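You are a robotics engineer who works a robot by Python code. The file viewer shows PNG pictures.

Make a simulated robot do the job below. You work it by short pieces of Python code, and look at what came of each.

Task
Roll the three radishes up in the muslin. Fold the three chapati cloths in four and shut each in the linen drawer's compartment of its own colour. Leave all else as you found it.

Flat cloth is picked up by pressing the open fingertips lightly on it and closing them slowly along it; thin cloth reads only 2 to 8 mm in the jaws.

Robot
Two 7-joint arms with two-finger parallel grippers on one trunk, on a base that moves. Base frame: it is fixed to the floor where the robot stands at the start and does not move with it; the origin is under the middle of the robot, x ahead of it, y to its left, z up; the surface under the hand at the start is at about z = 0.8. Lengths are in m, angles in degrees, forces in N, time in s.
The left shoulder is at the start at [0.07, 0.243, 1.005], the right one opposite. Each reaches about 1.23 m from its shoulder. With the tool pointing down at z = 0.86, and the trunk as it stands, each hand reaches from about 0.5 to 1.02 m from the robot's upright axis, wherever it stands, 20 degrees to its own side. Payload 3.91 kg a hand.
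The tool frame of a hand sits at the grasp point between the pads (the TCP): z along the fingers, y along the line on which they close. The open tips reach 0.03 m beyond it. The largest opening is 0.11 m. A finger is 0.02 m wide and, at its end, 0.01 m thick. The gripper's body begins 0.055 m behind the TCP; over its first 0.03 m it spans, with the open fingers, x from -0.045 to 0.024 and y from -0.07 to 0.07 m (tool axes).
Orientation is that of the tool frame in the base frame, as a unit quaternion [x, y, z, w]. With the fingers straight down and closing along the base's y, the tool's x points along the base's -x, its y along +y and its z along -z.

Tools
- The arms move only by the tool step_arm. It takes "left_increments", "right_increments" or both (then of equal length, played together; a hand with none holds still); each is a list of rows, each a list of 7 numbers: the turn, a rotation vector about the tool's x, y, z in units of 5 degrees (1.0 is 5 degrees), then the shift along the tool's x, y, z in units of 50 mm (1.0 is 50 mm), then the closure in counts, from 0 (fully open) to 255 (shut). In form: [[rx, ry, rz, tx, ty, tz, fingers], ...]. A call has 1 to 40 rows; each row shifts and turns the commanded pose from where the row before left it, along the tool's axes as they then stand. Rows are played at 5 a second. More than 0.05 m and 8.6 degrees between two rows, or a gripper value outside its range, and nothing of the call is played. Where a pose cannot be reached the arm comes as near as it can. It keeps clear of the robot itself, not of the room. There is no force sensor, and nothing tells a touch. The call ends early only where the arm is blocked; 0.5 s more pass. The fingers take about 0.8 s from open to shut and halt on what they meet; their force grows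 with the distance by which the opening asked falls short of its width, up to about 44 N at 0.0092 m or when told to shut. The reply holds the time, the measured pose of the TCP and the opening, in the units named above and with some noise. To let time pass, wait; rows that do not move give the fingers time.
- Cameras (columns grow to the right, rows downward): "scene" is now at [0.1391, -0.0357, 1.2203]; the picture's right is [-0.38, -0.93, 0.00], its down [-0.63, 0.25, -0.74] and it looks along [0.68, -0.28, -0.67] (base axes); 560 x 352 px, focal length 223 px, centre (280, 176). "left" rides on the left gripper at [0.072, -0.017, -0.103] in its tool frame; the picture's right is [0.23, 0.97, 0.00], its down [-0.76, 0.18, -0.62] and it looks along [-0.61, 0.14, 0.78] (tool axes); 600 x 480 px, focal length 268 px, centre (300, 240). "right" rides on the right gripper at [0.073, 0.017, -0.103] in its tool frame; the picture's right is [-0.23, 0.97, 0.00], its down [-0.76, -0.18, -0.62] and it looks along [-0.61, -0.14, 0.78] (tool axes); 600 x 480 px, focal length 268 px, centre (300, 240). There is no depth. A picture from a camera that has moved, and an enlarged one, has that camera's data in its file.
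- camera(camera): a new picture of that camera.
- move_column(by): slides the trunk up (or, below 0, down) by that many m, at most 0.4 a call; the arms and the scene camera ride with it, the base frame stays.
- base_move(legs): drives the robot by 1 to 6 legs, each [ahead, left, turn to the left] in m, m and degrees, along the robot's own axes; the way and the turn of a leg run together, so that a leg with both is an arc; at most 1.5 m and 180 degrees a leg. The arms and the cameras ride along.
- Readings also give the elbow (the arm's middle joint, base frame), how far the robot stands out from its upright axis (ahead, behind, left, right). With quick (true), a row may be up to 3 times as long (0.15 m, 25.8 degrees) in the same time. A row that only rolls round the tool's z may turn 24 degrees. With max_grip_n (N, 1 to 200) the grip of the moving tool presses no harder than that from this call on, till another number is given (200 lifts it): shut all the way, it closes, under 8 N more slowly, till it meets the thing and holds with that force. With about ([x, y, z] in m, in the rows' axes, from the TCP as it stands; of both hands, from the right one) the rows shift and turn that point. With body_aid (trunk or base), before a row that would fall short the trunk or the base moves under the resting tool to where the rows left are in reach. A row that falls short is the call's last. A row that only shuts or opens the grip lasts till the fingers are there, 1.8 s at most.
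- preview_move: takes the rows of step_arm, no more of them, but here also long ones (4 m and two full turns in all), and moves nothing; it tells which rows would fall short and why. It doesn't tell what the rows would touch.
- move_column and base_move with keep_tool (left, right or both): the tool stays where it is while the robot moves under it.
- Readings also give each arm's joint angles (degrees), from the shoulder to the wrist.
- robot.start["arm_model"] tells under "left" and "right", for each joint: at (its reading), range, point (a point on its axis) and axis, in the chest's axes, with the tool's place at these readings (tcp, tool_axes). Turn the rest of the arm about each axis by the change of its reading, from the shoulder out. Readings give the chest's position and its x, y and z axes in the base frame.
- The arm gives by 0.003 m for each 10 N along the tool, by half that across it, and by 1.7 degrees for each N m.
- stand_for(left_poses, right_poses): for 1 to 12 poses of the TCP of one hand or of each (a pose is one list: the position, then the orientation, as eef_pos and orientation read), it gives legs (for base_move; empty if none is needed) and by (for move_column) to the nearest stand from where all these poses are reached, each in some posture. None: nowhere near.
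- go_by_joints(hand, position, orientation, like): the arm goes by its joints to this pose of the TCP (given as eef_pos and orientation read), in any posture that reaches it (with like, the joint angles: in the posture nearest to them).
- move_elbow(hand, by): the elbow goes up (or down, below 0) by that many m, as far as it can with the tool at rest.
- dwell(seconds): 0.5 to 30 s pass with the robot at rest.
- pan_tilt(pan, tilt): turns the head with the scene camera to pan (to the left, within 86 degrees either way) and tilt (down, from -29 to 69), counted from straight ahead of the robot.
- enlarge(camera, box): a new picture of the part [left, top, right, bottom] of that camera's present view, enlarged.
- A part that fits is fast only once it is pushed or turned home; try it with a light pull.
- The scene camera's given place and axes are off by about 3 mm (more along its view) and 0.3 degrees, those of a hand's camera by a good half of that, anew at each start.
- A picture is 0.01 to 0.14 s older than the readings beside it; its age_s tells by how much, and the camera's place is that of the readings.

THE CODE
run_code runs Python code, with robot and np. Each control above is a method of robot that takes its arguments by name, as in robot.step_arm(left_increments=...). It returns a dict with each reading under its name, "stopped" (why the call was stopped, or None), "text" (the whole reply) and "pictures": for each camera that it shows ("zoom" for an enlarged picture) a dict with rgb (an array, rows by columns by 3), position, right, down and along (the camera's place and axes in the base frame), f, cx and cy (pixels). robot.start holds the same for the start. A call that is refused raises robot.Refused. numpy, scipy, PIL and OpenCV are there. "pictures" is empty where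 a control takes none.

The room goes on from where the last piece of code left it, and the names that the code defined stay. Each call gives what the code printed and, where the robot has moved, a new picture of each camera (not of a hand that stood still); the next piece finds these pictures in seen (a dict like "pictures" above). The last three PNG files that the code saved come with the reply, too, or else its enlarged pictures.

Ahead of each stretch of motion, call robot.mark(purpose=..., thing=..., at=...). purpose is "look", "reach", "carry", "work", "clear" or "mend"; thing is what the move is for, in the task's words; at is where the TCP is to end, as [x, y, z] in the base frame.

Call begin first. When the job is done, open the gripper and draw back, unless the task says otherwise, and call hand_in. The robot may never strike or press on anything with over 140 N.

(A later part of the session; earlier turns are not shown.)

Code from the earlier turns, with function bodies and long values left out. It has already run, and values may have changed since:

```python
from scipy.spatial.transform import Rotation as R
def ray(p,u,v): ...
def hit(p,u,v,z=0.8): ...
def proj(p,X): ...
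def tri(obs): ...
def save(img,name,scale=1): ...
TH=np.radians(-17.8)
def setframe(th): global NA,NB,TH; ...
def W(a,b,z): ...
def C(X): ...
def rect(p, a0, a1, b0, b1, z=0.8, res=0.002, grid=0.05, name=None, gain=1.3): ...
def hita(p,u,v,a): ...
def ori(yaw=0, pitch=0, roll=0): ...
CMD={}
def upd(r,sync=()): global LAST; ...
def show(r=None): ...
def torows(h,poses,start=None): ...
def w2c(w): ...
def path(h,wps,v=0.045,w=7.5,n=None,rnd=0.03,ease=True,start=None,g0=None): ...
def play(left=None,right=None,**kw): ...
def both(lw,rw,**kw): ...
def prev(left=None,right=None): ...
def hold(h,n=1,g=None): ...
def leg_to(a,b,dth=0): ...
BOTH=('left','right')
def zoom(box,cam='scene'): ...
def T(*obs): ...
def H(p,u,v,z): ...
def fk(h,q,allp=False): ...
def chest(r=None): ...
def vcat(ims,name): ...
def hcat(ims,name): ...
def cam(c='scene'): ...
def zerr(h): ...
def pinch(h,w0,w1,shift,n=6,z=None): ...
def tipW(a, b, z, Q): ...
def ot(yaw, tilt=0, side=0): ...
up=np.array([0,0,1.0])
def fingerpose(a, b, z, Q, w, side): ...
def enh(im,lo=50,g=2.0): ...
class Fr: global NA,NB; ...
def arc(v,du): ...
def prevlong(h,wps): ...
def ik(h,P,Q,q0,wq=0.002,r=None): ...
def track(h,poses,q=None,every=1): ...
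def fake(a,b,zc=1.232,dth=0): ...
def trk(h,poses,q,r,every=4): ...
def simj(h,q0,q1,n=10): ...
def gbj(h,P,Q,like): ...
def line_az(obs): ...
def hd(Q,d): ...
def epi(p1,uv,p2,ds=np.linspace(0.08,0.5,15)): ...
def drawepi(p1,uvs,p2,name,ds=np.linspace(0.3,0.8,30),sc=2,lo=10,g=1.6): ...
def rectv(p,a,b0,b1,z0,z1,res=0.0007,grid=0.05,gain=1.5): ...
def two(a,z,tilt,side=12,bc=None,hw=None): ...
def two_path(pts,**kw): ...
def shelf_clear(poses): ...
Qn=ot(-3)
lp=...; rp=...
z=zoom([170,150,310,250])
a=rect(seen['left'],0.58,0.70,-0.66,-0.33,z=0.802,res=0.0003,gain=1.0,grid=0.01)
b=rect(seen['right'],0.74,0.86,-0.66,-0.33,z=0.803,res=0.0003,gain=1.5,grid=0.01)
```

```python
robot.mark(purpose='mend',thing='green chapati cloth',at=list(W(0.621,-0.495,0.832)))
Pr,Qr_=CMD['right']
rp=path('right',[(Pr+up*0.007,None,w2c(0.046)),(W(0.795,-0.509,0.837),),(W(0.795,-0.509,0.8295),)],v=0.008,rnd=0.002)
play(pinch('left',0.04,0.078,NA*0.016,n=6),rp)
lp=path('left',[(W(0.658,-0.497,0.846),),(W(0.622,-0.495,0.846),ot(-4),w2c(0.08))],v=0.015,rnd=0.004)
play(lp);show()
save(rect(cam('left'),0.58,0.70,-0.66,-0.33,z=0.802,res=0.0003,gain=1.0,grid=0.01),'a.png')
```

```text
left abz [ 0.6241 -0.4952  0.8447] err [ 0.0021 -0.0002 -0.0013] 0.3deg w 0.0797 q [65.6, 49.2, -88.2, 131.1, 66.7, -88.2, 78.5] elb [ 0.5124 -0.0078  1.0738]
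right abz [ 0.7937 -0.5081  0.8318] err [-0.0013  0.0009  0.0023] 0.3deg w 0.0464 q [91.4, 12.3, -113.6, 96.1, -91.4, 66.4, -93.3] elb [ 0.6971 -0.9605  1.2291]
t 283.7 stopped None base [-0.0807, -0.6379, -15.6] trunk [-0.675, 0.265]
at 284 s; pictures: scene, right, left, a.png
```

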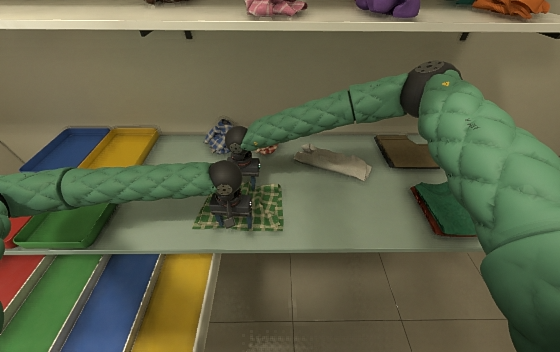

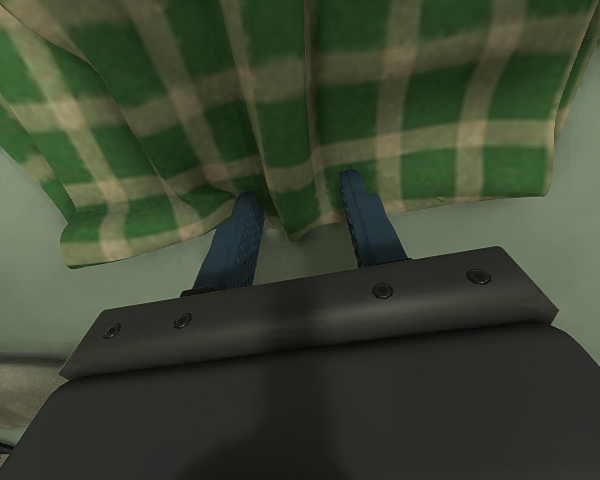

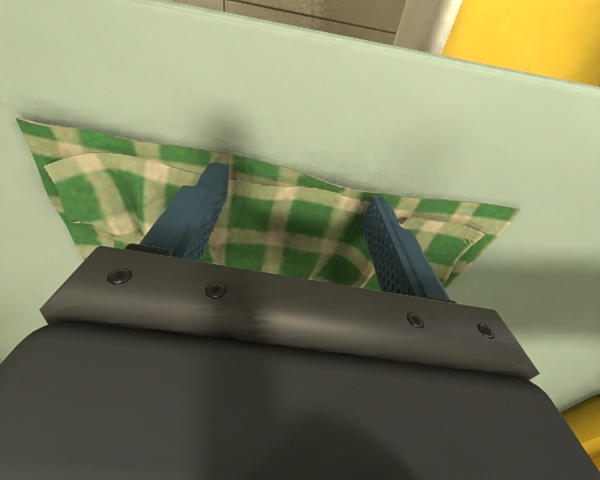

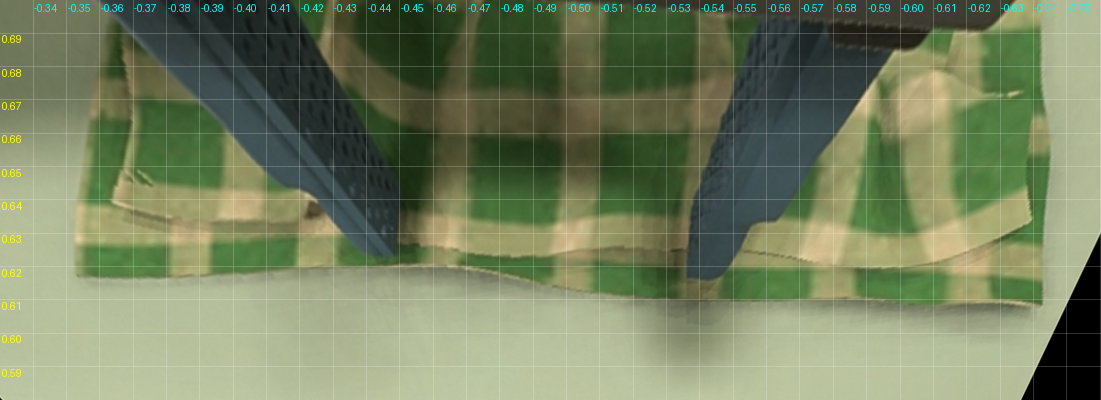

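```python
play(path('left',[(W(0.620,-0.4965,0.8295),)],v=0.008))
robot.mark(purpose='work',thing='green chapati cloth',at=list(W(0.62,-0.497,0.832)))
play(pinch('left',0.08,0.04,NA*0.003,n=8),pinch('right',0.046,0.02,NA*0.0005,n=8));show()
save(enh(zoom([100,60,500,300],'left')['rgb'],0,1.1),'a.png',1.5)
z=zoom([170,150,310,250]);save(enh(z['rgb'],10,1.6),'b.png',1.5)
```

```text
left abz [ 0.6249 -0.4972  0.8323] err [ 0.0019 -0.0007  0.0028] 0.2deg w 0.0406 q [64.6, 48.8, -88.5, 130.2, 65.3, -87.5, 78.0] elb [ 0.5098 -0.0116  1.0638]
right abz [ 0.7961 -0.5089  0.8331] err [0.0006 0.0001 0.0036] 0.3deg w 0.0189 q [91.3, 12.4, -113.6, 96.0, -91.5, 66.4, -93.4] elb [ 0.6947 -0.9627  1.2272]
t 287.4 stopped None base [-0.0807, -0.6379, -15.6] trunk [-0.675, 0.265]
at 288 s; pictures: scene, right, left, a.png, b.png
```

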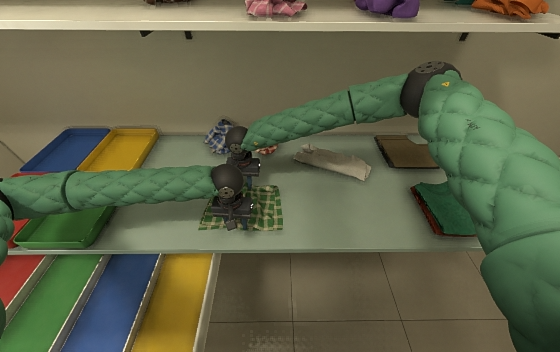

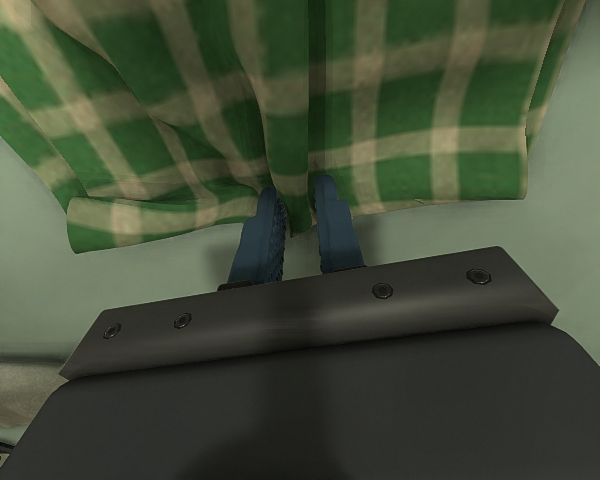

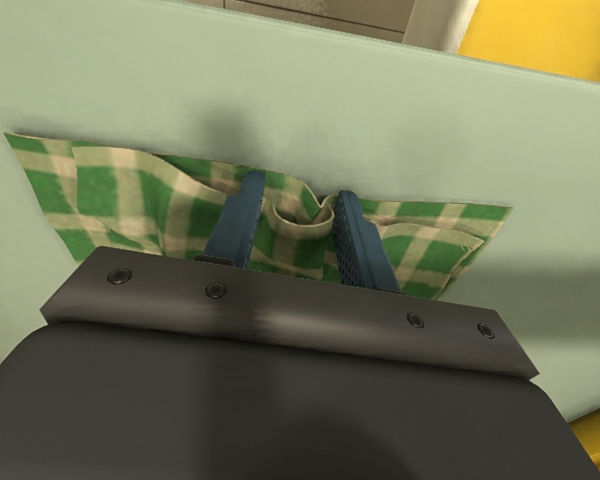

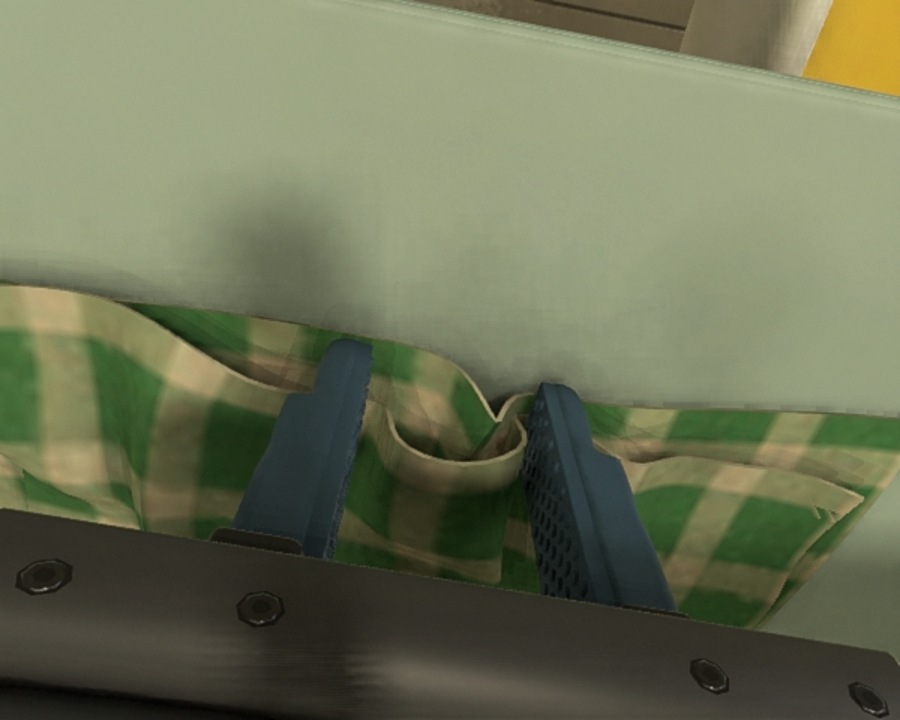

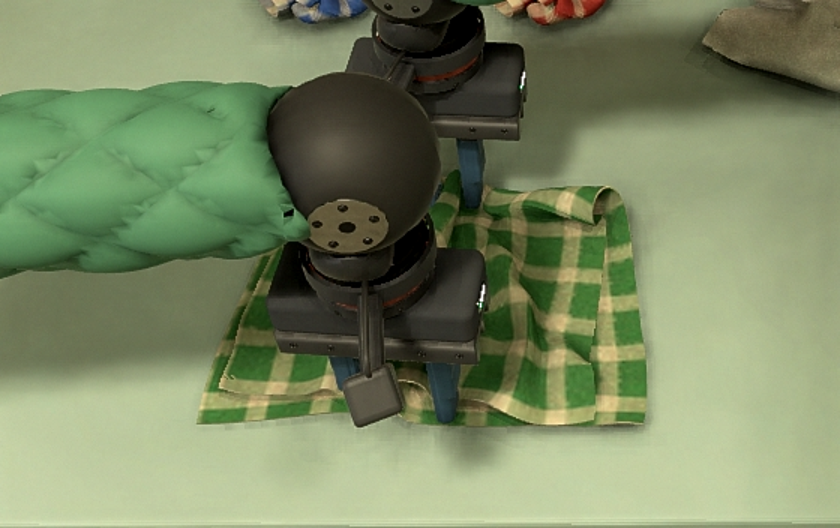

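```python
play(pinch('left',0.04,0.0,NA*0.003,n=7),pinch('right',0.02,0.0,NA*0.0005,n=7));show()
robot.mark(purpose='work',thing='green chapati cloth',at=list(W(0.58,-0.497,1.01)))
lp,rp=both([(W(0.622,-0.4965,0.90),),(W(0.565,-0.4965,1.0),ot(0,4))],[(W(0.795,-0.503,0.90),),(W(0.740,-0.4965,1.0),ot(0,0))],v=0.022)
print(shelf_clear(lp),shelf_clear(rp));r=prev(lp,rp);play(lp+[lp[-1]],rp);show()
z=zoom([150,150,310,280]);save(enh(z['rgb'],10,1.6),'b.png',1.5)
```

```text
left abz [ 0.6279 -0.4956  0.8328] err [0.0019 0.0009 0.0033] 0.3deg w 0.0057 q [64.6, 48.7, -88.4, 129.9, 65.4, -87.7, 77.9] elb [ 0.5138 -0.0123  1.0643]
right abz [ 0.7957 -0.5086  0.8328] err [-0.0003  0.0004  0.0033] 0.5deg w 0.0037 q [91.3, 12.3, -113.6, 95.7, -91.2, 66.6, -93.7] elb [ 0.6964 -0.9622  1.2258]
t 294.2 stopped None base [-0.0807, -0.6379, -15.6] trunk [-0.675, 0.265]
0.221 0.079
every row is in reach
left abz [ 0.5682 -0.4982  0.9977] err [ 0.0032 -0.0017 -0.0023] 0.4deg w 0.0035 q [74.5, 49.8, -79.3, 143.7, 79.0, -97.6, 92.1] elb [ 0.5336 -0.0046  1.137 ]
right abz [ 0.7412 -0.4965  1.0001] err [0.0012 0.     0.0001] 0.2deg w 0.003 q [102.1, 14.4, -106.6, 106.4, -82.6, 73.9, -90.8] elb [ 0.6867 -0.9809  1.3294]
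t 296.8 stopped None base [-0.0807, -0.6379, -15.6] trunk [-0.675, 0.265]
at 297 s; pictures: scene, right, left, b.png
```

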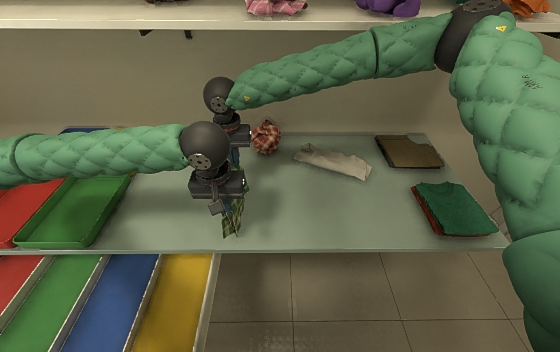

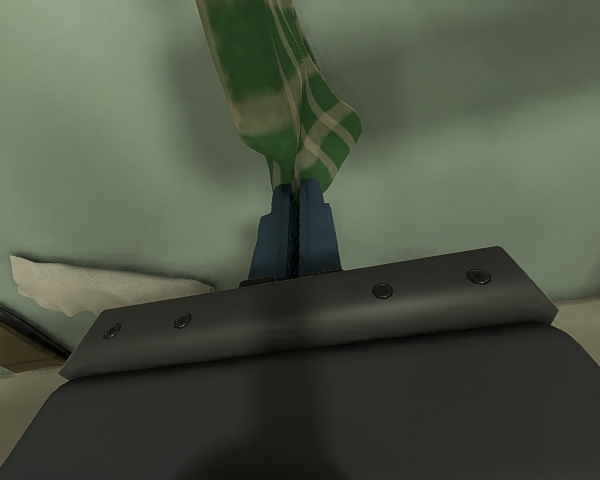

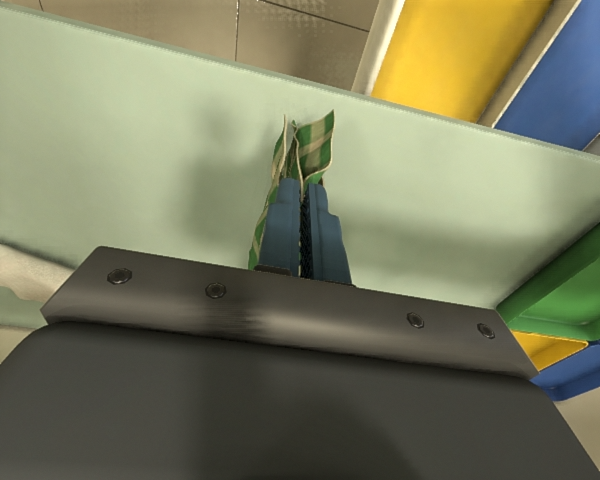

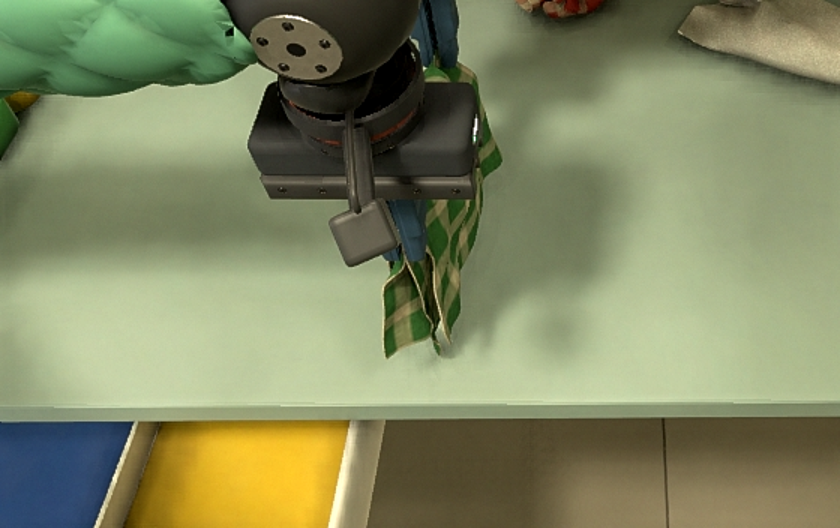

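```python
robot.mark(purpose='carry',thing='green chapati cloth',at=list(W(0.32,0.04,0.86)))
def legs_to(pts):
    x,y,h=LAST['robot x, y, heading'];cur=C([x,y,0])[:2];out=[];dth=float(np.degrees(TH)-h)
    Rb=R.from_euler('z',np.radians(dth))
    for i,p in enumerate(pts):
        d=Rb.apply(np.r_[np.array(p)-cur,0]);out.append([float(d[0]),float(d[1]),0.0]);cur=np.array(p)
    return out
lg=legs_to([(-0.04,-0.60),(-0.20,-0.13)]);print(lg)
upd(robot.base_move(legs=lg),BOTH);show();print(C(LAST['robot x, y, heading'][:2]+[0]),LAST['stands out'])
```

```text
[[-0.133816734429907, 0.036103230883878124, 0.0], [-0.16, 0.47, 0.0]]
left abz [0.2733 0.0145 0.9995] err [0. 0. 0.] 0.0deg w 0.0035 q [74.6, 49.3, -79.4, 143.6, 78.7, -98.0, 92.7] elb [0.2373 0.5045 1.1378]
right abz [0.4477 0.0173 0.9999] err [0. 0. 0.] 0.0deg w 0.003 q [102.0, 14.7, -106.5, 106.5, -82.6, 73.7, -91.0] elb [ 0.3944 -0.4693  1.3318]
t 301.4 stopped None base [-0.2224, -0.0664, -15.5] trunk [-0.674, 0.266]
[-0.1964 -0.1238  0.    ] [0.709, 0.27, 0.718, 0.418]
at 301 s; pictures: scene, right, left
```

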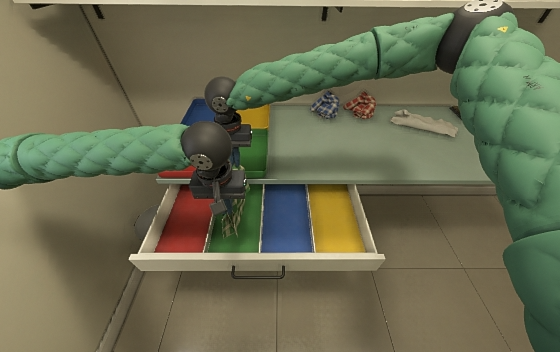

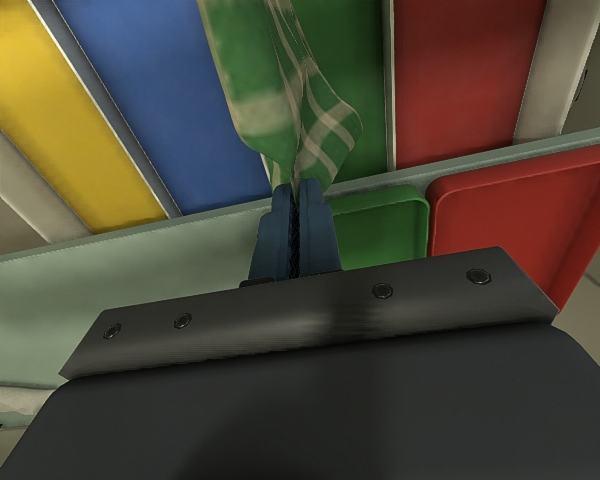

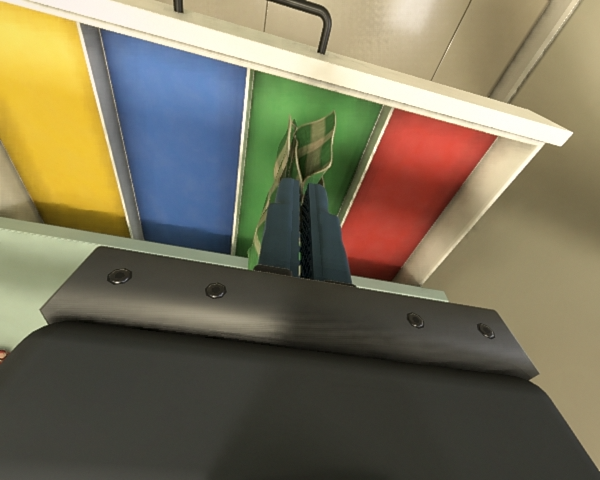

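```python
s=cam('scene'); l=cam('left'); r=cam('right')
save(s['rgb'],'s.png') if False else None
```

```text
at 303 s; pictures: none, as the robot has not moved
```

```python
save(s['rgb'],'s.png',2); save(l['rgb'],'l.png',1.5); save(r['rgb'],'r.png',1.5); show()
```

```text
left abz [0.2733 0.0145 0.9995] err [0. 0. 0.] 0.0deg w 0.0035 q [74.6, 49.3, -79.4, 143.6, 78.7, -98.0, 92.7] elb [0.2373 0.5045 1.1378]
right abz [0.4477 0.0173 0.9999] err [0. 0. 0.] 0.0deg w 0.003 q [102.0, 14.7, -106.5, 106.5, -82.6, 73.7, -91.0] elb [ 0.3944 -0.4693  1.3318]
t 301.4 stopped None base [-0.2224, -0.0664, -15.5] trunk [-0.674, 0.266]
at 303 s; pictures: s.png, l.png, r.png
```

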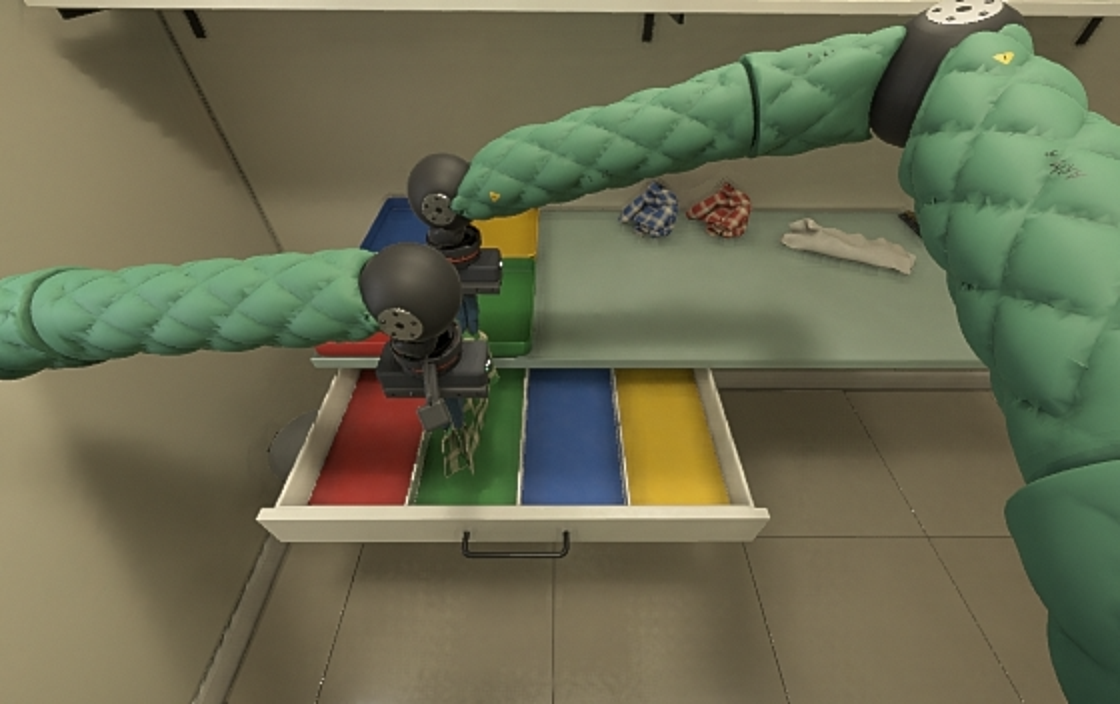

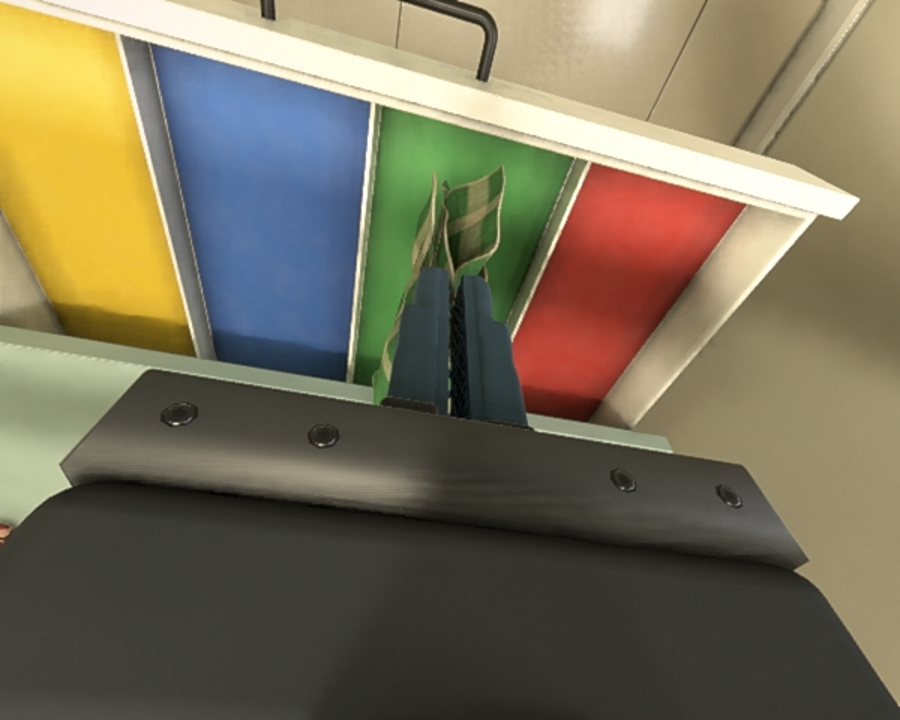

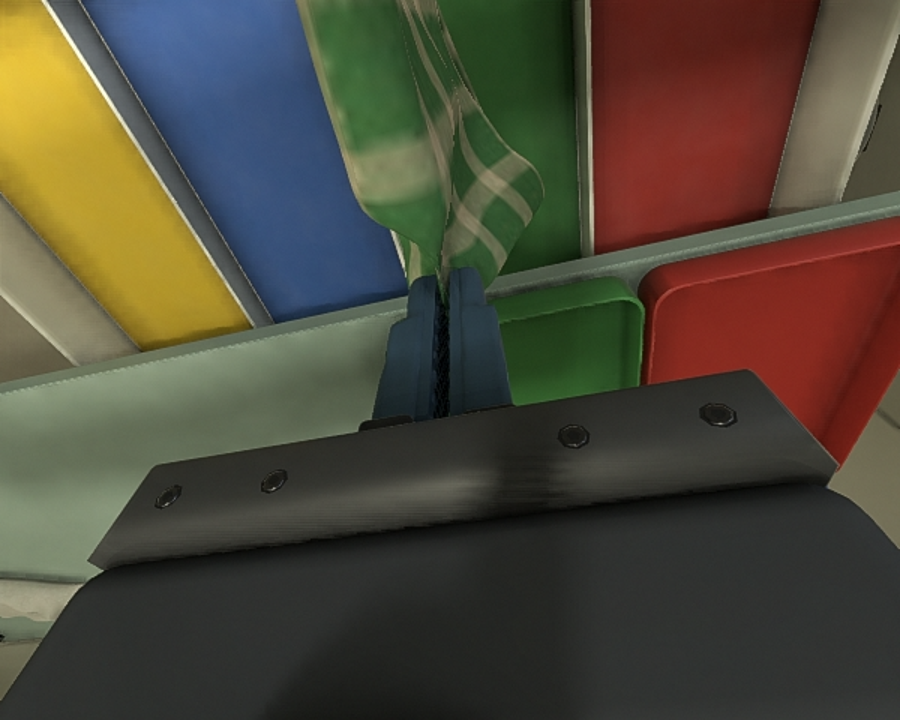

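```python
z1=zoom([115,165,395,290])
i1=rect(z1,0.15,0.65,-0.45,0.36,z=0.725,res=0.001)
i2=rect(l,0.15,0.65,-0.45,0.36,z=0.725,res=0.001,gain=1.0)
i3=rect(r,0.15,0.65,-0.45,0.36,z=0.725,res=0.001,gain=1.3)
i1.save('a.png');i2.save('b.png');i3.save('c.png')
```

```text
at 303 s; pictures: a.png, b.png, c.png
```

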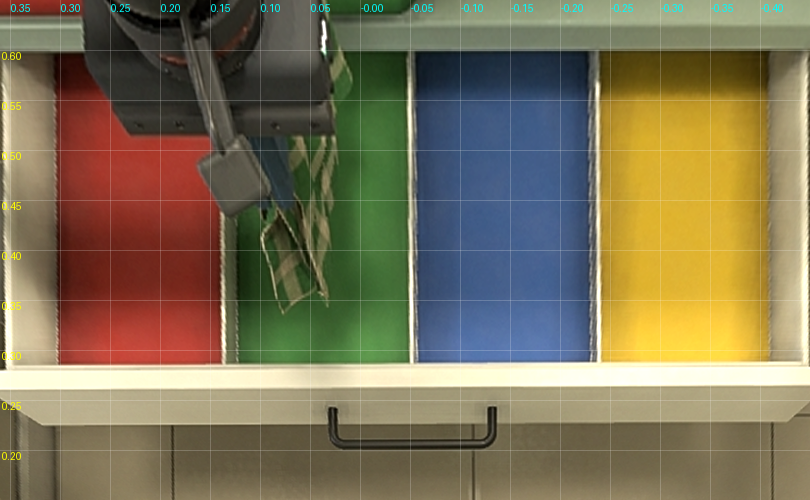

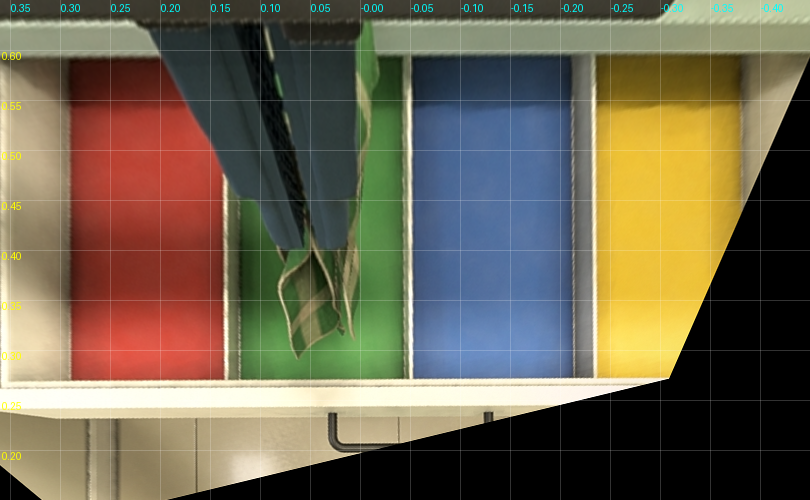

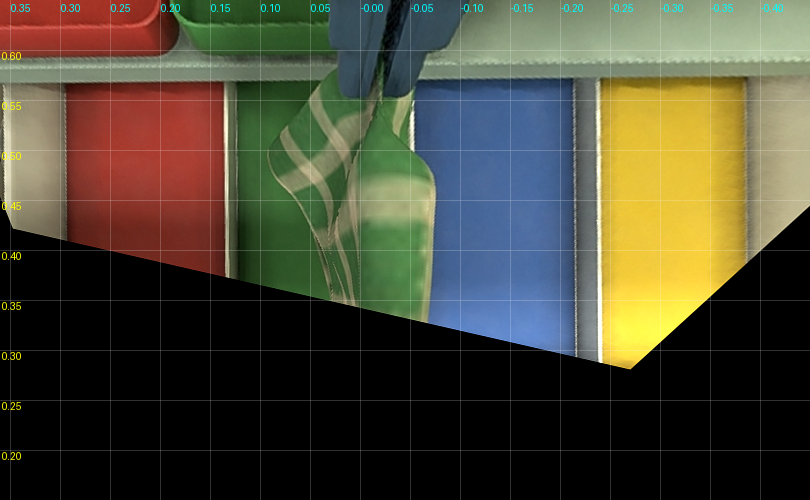

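```python
AN,AF=0.305,0.479
def dr(b,z,side,db=0.0,tl=0):
    return tipW(AN,b+db,z,ot(0,tl,side)),tipW(AF,b+db,z,ot(0,0,side))
def dr_path(pts,db=0.0,**kw):
    w=[dr(p[0],p[1],p[2],db,p[3] if len(p)>3 else 0) for p in pts]
    return both([x[0] for x in w],[x[1] for x in w],**kw)
L_,R_=dr_path([(0.150,0.885,0,3),(0.160,0.828,3,2),(0.105,0.808,7,1),(0.062,0.785,10,0)],v=0.025,rnd=0.02)
print(len(L_));prev(L_,R_)
```

```text
15
every row is in reach
at 303 s; pictures: scene
```

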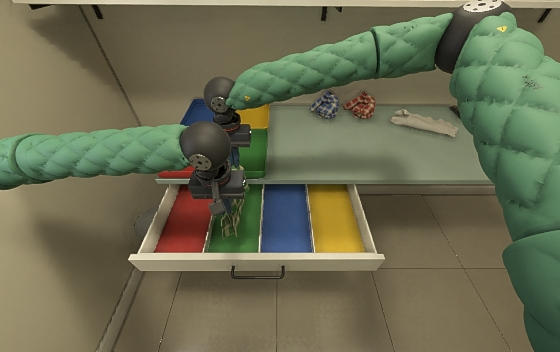

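```python
L_,R_=dr_path([(0.155,0.885,0,3),(0.170,0.826,3,2),(0.105,0.808,7,1),(0.062,0.785,10,0),(0.022,0.745,12,0),(0.004,0.695,12,0)],v=0.025,rnd=0.02)
track('left',L_,every=2);track('right',R_,every=3)
```

```text
0 [0.28 0.03 0.99] [ 74.  51. -80. 142.  78. -97.  90.] 0.000 elb [0.23 0.52 1.13]
2 [0.28 0.07 0.97] [ 72.  57. -81. 142.  75. -94.  84.] 0.000 elb [0.18 0.56 1.13]
4 [0.29 0.11 0.94] [ 70.  62. -82. 141.  73. -91.  78.] 0.000 elb [0.14 0.59 1.13]
6 [0.3  0.15 0.92] [ 68.  67. -83. 139.  71. -87.  72.] 0.000 elb [0.1  0.61 1.14]
8 [0.3  0.16 0.88] [ 65.  67. -86. 137.  67. -86.  70.] 0.000 elb [0.09 0.61 1.12]
10 [0.3  0.14 0.85] [ 64.  63. -87. 135.  64. -88.  73.] 0.000 elb [0.12 0.59 1.1 ]
12 [0.3  0.1  0.83] [ 64.  56. -89. 134.  62. -93.  79.] 0.000 elb [0.17 0.55 1.08]
14 [0.3  0.05 0.81] [ 63.  49. -91. 131.  61. -96.  83.] 0.000 elb [0.21 0.51 1.05]
16 [0.31 0.02 0.78] [ 61.  44. -93. 127.  58. -97.  85.] 0.000 elb [0.23 0.47 1.02]
18 [0.3  0.   0.73] [ 59.  41. -95. 124.  55. -95.  86.] 0.000 elb [0.24 0.45 1.  ]
19 [ 0.31 -0.    0.72] [ 58.  40. -95. 123.  54. -95.  86.] 0.000 elb [0.24 0.45 0.99]
0 [0.45 0.03 0.99] [ 101.   14. -107.  104.  -83.   73.  -92.] 0.000 elb [ 0.4  -0.45  1.32]
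3 [0.46 0.09 0.96] [  98.    7. -108.   97.  -84.   72.  -92.] 0.000 elb [ 0.41 -0.39  1.29]
6 [0.48 0.15 0.92] [  95.    0. -108.   88.  -85.   72.  -93.] 0.000 elb [ 0.41 -0.32  1.26]
9 [0.48 0.16 0.86] [  90.   -1. -110.   86.  -88.   66.  -94.] 0.000 elb [ 0.41 -0.32  1.22]
12 [0.48 0.1  0.83] [  89.    7. -111.   93.  -91.   61.  -94.] 0.000 elb [ 0.41 -0.39  1.21]
15 [0.48 0.04 0.79] [  87.   13. -113.   97.  -95.   55.  -95.] 0.000 elb [ 0.4  -0.45  1.19]
18 [0.48 0.   0.73] [  83.   16. -116.   96.  -99.   51.  -97.] 0.000 elb [ 0.4  -0.47  1.15]
19 [ 0.48 -0.    0.72] [  82.   16. -116.   95.  -99.   51.  -97.] 0.000 elb [ 0.39 -0.48  1.15]
at 303 s; pictures: none, as the robot has not moved
```

```python
robot.mark(purpose='carry',thing='green chapati cloth',at=[float(x) for x in dr(0.004,0.695,12)[0][0]])
L_,R_=dr_path([(0.155,0.885,0,3),(0.170,0.826,3,2),(0.105,0.808,7,1),(0.062,0.785,10,0)],v=0.025,rnd=0.02)
play(L_,R_);show()
z1=zoom([170,150,290,270]);save(enh(z1['rgb'],10,1.5),'z.png')
```

```text
left abz [0.3051 0.058  0.8129] err [ 0.0001  0.0012 -0.0016] 0.2deg w 0.0036 q [61.7, 50.3, -89.4, 132.2, 60.6, -96.4, 82.6] elb [0.1987 0.5114 1.0522]
right abz [0.4793 0.0575 0.8145] err [ 0.0003  0.0007 -0.    ] 0.2deg w 0.003 q [88.3, 11.0, -112.1, 96.4, -94.3, 58.0, -93.4] elb [ 0.4055 -0.4336  1.2021]
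t 307.4 stopped None base [-0.2224, -0.0669, -15.5] trunk [-0.674, 0.266]
at 308 s; pictures: scene, right, left, z.png
```

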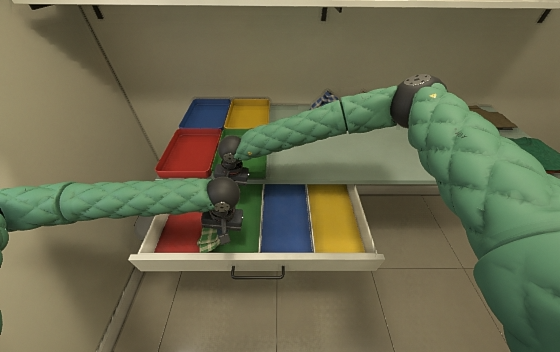

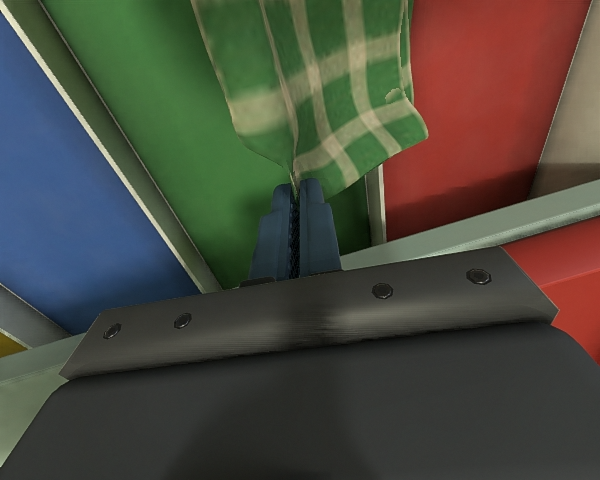

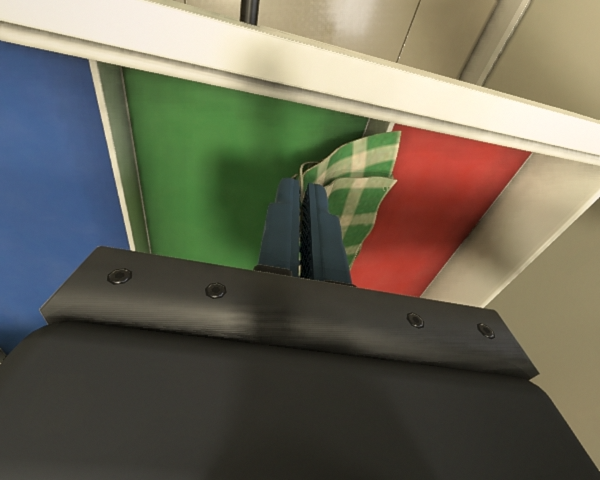

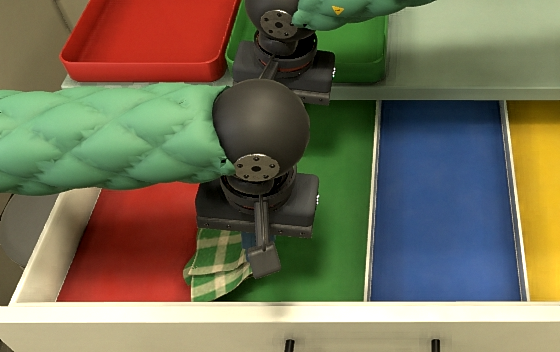

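```python
l=seen['left'];r=seen['right']
for uv in [(400,131),(397,180),(360,250)]: print(H(l,*uv,0.725),H(l,*uv,0.735))
for uv in [(428,137),(412,20),(400,95)]: print(H(r,*uv,0.725),H(r,*uv,0.735))
T((l,400,131),(z1,192,300));T((l,397,180),(z1,183,271))
zl=zoom([240,90,440,290],'left');zr=zoom([190,0,450,240],'right')
hcat([zl['rgb'],enh(zr['rgb'],10,1.5)],'z.png')
```

```text
[0.2753 0.1424 0.725 ] [0.2731 0.1361 0.735 ]
[0.313  0.1593 0.725 ] [0.3088 0.1521 0.735 ]
[0.3926 0.1568 0.725 ] [0.3841 0.1497 0.735 ]
[0.4952 0.1733 0.725 ] [0.4907 0.1674 0.735 ]
[0.4197 0.1583 0.725 ] [0.4191 0.1531 0.735 ]
[0.4594 0.1507 0.725 ] [0.4567 0.1459 0.735 ]
[0.2754 0.1364 0.7426] [array([3.8, 7.4]), array([2.9, 4.1])]
[0.3209 0.1663 0.7205] [array([0.6, 6.6]), array([0.9, 4.9])]
at 308 s; pictures: z.png
```

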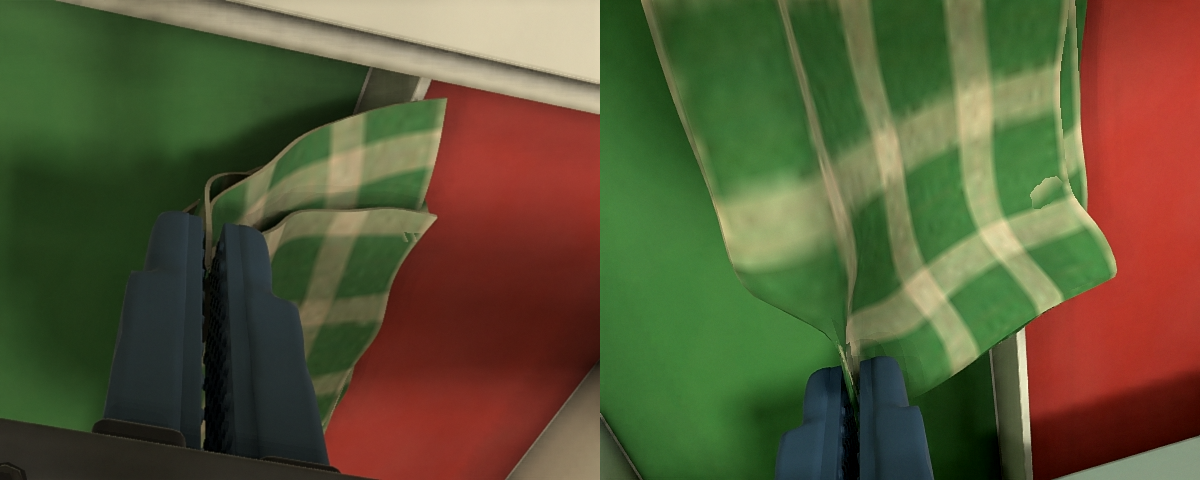

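```python
AN,AF=0.309,0.483
L_,R_=dr_path([(0.020,0.748,12,0),(0.000,0.712,12,0),(-0.002,0.696,12,0)],v=0.022,rnd=0.015)
play(L_,R_);show()
```

```text
left abz [ 0.309  -0.01    0.7266] err [-0.     -0.0017  0.0013] 0.5deg w 0.004 q [57.7, 40.2, -94.0, 123.8, 53.8, -96.0, 86.3] elb [0.2369 0.4369 0.9938]
right abz [ 0.4829 -0.0091  0.7271] err [-0.0001 -0.0008  0.0018] 0.3deg w 0.0037 q [83.4, 16.3, -116.2, 96.5, -99.9, 50.9, -96.1] elb [ 0.3931 -0.486   1.1519]
t 309.3 stopped None base [-0.2224, -0.0669, -15.5] trunk [-0.674, 0.266]
at 309 s; pictures: scene, right, left
```

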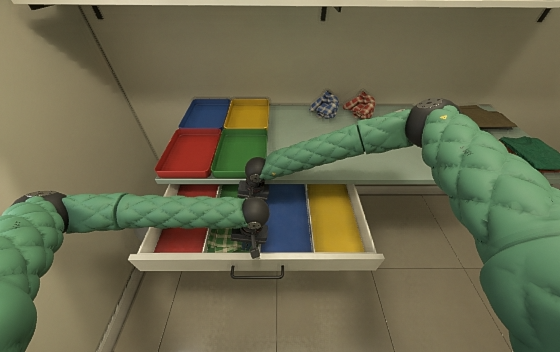

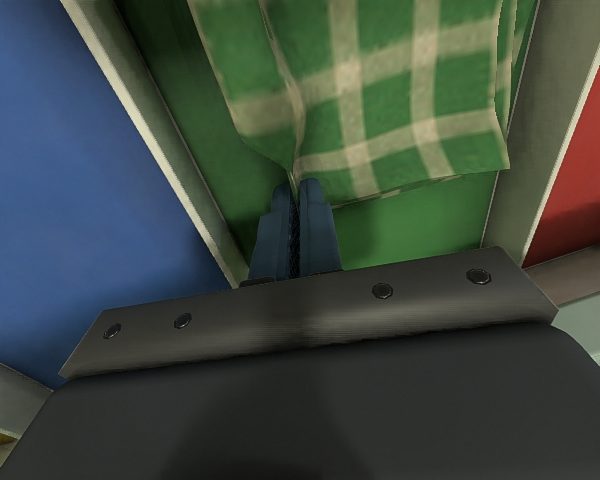

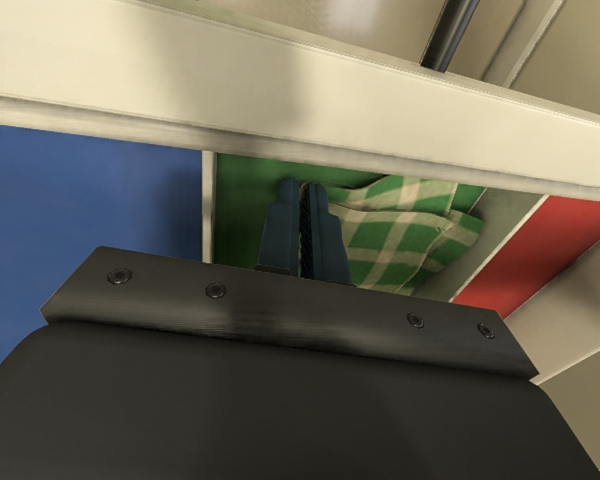

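```python
l=seen['left'];r=seen['right']
i2=rect(l,0.25,0.55,-0.08,0.17,z=0.69,res=0.0006,gain=1.2)
i3=rect(r,0.25,0.55,-0.08,0.17,z=0.69,res=0.0006,gain=1.5)
z1=zoom([195,195,285,265])
hcat([i2,i3,enh(z1['rgb'],10,1.6)],'z.png')
```

```text
at 309 s; pictures: z.png
```

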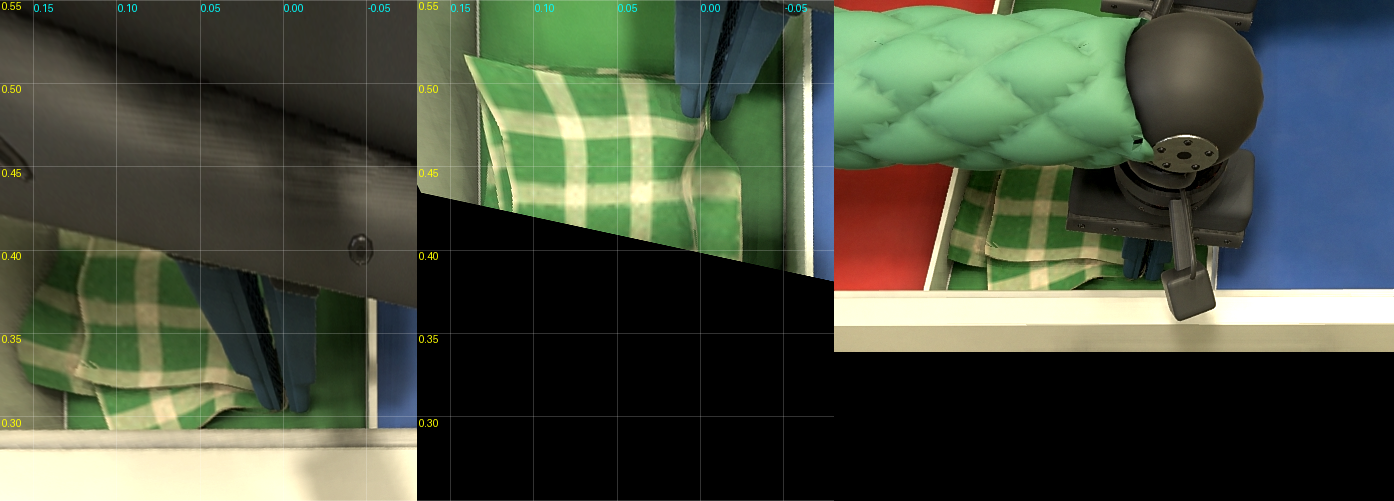

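```python
robot.mark(purpose='clear',thing='green chapati cloth',at=[float(x) for x in dr(0.0,0.86,0)[0][0]])
seq=[(-0.008,0.696,12,255),(-0.013,0.695,12,255),(-0.013,0.695,11,w2c(0.02)),(-0.012,0.696,10,w2c(0.02)),(-0.012,0.697,10,w2c(0.02)),(-0.013,0.704,10,w2c(0.02)),(-0.015,0.716,9,w2c(0.02)),(-0.017,0.735,8,w2c(0.022)),(-0.018,0.765,6,w2c(0.026)),(-0.018,0.80,3,w2c(0.03)),(-0.018,0.835,1,w2c(0.03)),(-0.018,0.855,0,w2c(0.03))]
L_=[(*dr(b,z,s)[0],g) for b,z,s,g in seq];R_=[(*dr(b,z,s)[1],g) for b,z,s,g in seq]
play(L_,R_);show()
l=cam('left');r=cam('right')
i2=rect(l,0.25,0.56,-0.08,0.17,z=0.69,res=0.0006,gain=1.2)
i3=rect(r,0.25,0.56,-0.08,0.17,z=0.69,res=0.0006,gain=1.5)
z1=zoom([185,175,295,265])
hcat([i2,i3,enh(z1['rgb'],10,1.6)],'z.png')
```

```text
left abz [ 0.3104 -0.0173  0.8842] err [ 0.0014  0.0007 -0.0008] 0.3deg w 0.03 q [64.3, 45.3, -83.0, 134.2, 68.3, -94.2, 87.0] elb [0.2373 0.4743 1.0553]
right abz [ 0.4836 -0.0182  0.8864] err [ 0.0006 -0.0002  0.0014] 0.3deg w 0.0304 q [95.9, 15.6, -112.9, 102.5, -89.6, 67.9, -94.2] elb [ 0.3988 -0.4819  1.2677]
t 312.2 stopped None base [-0.2224, -0.0668, -15.5] trunk [-0.674, 0.266]
at 312 s; pictures: scene, right, left, z.png
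```

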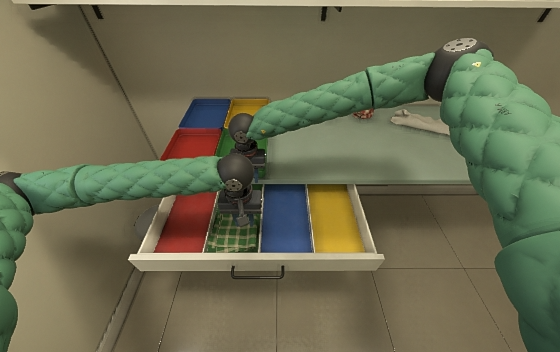

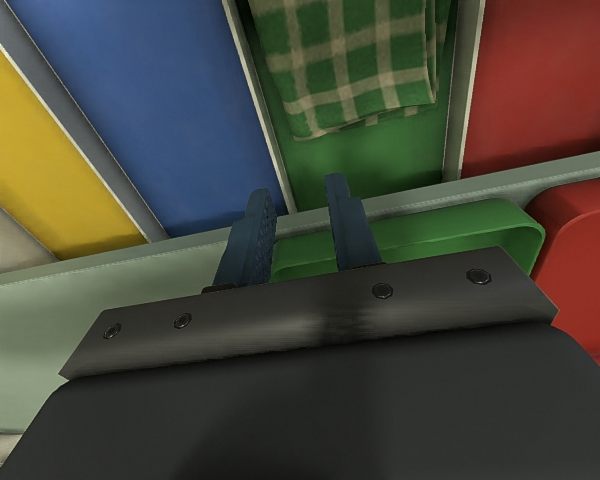

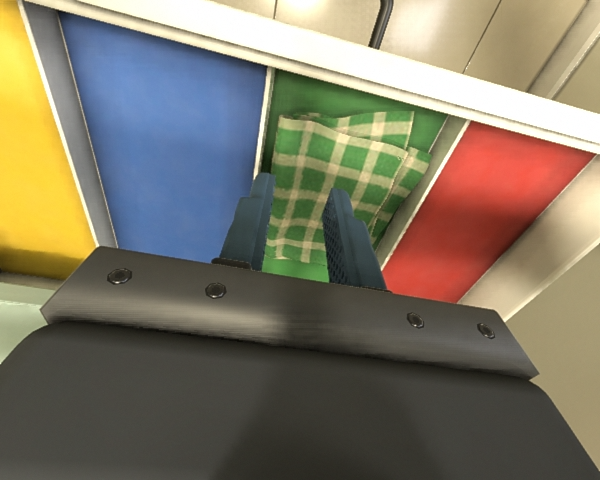

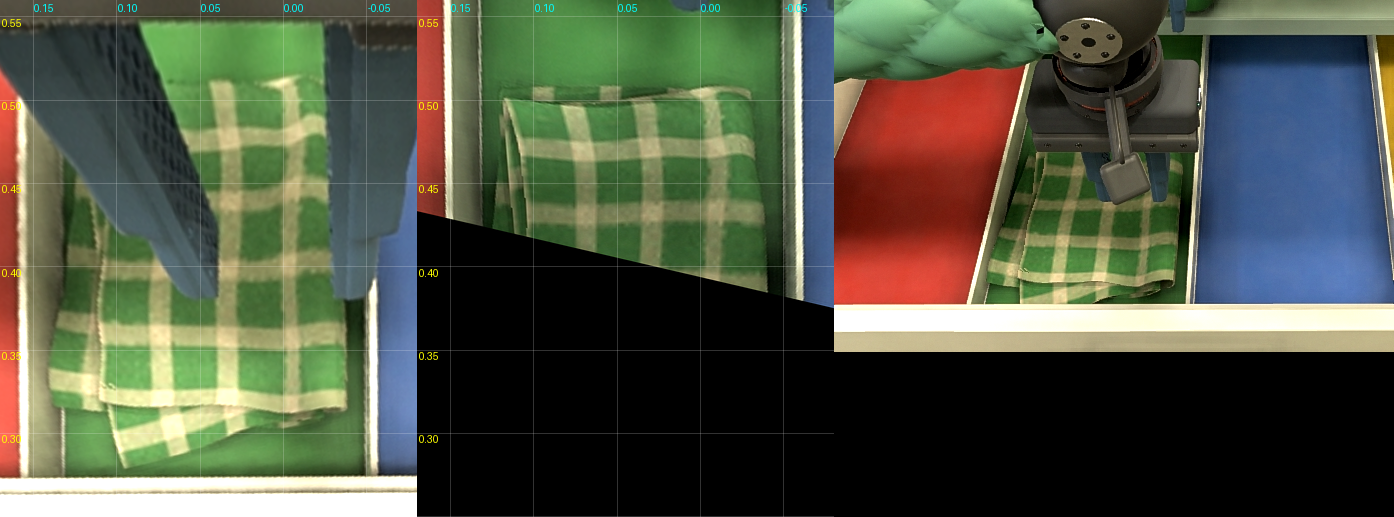

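```python
D=np.array([0.094+0.196,-0.636+0.124])
Rw=[(W(0.47,-0.14,0.95),ot(0),None),(W(0.36,-0.36,1.0),ot(0,10),w2c(0.04))]
Lw=[(W(0.32,0.06,0.95),ot(0,5),w2c(0.05)),(W(0.53,0.15,1.0),ot(0,28),w2c(0.07))]
L_,R_=both(Lw,Rw,v=0.045,rnd=0.08)
print(len(L_));track('left',L_,every=2);track('right',R_,every=2)
for (p,_,_),(q,_,_) in zip(L_,R_): print(C(p).round(3),C(q).round(3))
```

```text
10
0 [ 0.31 -0.    0.9 ] [ 65.  47. -82. 134.  69. -94.  85.] 0.000 elb [0.23 0.49 1.06]
2 [0.33 0.05 0.94] [ 68.  54. -79. 137.  71. -94.  81.] 0.000 elb [0.2  0.54 1.1 ]
4 [0.38 0.09 0.96] [ 70.  57. -78. 134.  67. -91.  74.] 0.000 elb [0.18 0.56 1.12]
6 [0.45 0.11 0.98] [ 71.  58. -77. 129.  63. -87.  69.] 0.000 elb [0.17 0.57 1.13]
8 [0.51 0.14 1.  ] [ 72.  59. -76. 123.  58. -82.  63.] 0.000 elb [0.17 0.57 1.14]
9 [0.53 0.15 1.  ] [ 72.  59. -76. 122.  57. -80.  62.] 0.000 elb [0.17 0.57 1.14]
0 [ 0.48 -0.04  0.9 ] [  96.   18. -113.  104.  -89.   68.  -96.] 0.000 elb [ 0.4  -0.5   1.27]
2 [ 0.47 -0.12  0.94] [ 100.   27. -113.  111.  -88.   69.  -98.] 0.000 elb [ 0.37 -0.57  1.3 ]
4 [ 0.44 -0.19  0.96] [ 103.   36. -115.  119.  -91.   70.  -98.] 0.000 elb [ 0.32 -0.65  1.32]
6 [ 0.41 -0.27  0.98] [ 107.   46. -117.  128.  -96.   70.  -99.] 0.000 elb [ 0.26 -0.72  1.33]
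8 [ 0.37 -0.34  1.  ] [ 110.   57. -119.  135. -100.   72. -102.] 0.000 elb [ 0.18 -0.8   1.32]
9 [ 0.36 -0.36  1.  ] [ 111.   60. -120.  137. -101.   72. -103.] 0.000 elb [ 0.16 -0.81  1.32]
[ 0.311 -0.001  0.899] [ 0.481 -0.041  0.897]
[0.316 0.027 0.923] [ 0.477 -0.079  0.917]
[0.327 0.052 0.942] [ 0.47  -0.116  0.936]
[0.35  0.071 0.956] [ 0.459 -0.154  0.95 ]
[0.382 0.086 0.965] [ 0.444 -0.192  0.962]
[0.415 0.101 0.973] [ 0.425 -0.23   0.97 ]
[0.448 0.115 0.981] [ 0.406 -0.267  0.979]
[0.482 0.129 0.988] [ 0.387 -0.305  0.988]
[0.515 0.144 0.996] [ 0.368 -0.343  0.996]
[0.53 0.15 1.  ] [ 0.36 -0.36  1.  ]
at 312 s; pictures: none, as the robot has not moved
```

```python
robot.mark(purpose='clear',thing='green chapati cloth',at=[float(x) for x in W(0.53,0.15,1.0)])
play(L_,R_);show()
zA=zoom([300,80,390,135]);save(enh(zA['rgb'],10,1.5),'zA.png',2)
zG=zoom([185,175,295,265]);save(enh(zG['rgb'],10,1.5),'zG.png',1.5)
```

```text
left abz [0.5299 0.1508 1.0007] err [-0.0001  0.0008  0.0007] 0.3deg w 0.0698 q [72.0, 60.0, -75.1, 122.5, 57.3, -80.3, 62.0] elb [0.1571 0.5701 1.1442]
right abz [ 0.3596 -0.3582  0.9995] err [-0.0004  0.0018 -0.0005] 0.4deg w 0.0398 q [112.0, 59.2, -120.2, 137.6, -101.4, 71.8, -101.0] elb [ 0.1574 -0.8143  1.3236]
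t 315.6 stopped None base [-0.2224, -0.0668, -15.5] trunk [-0.674, 0.266]
at 316 s; pictures: scene, right, left, zA.png, zG.png
```

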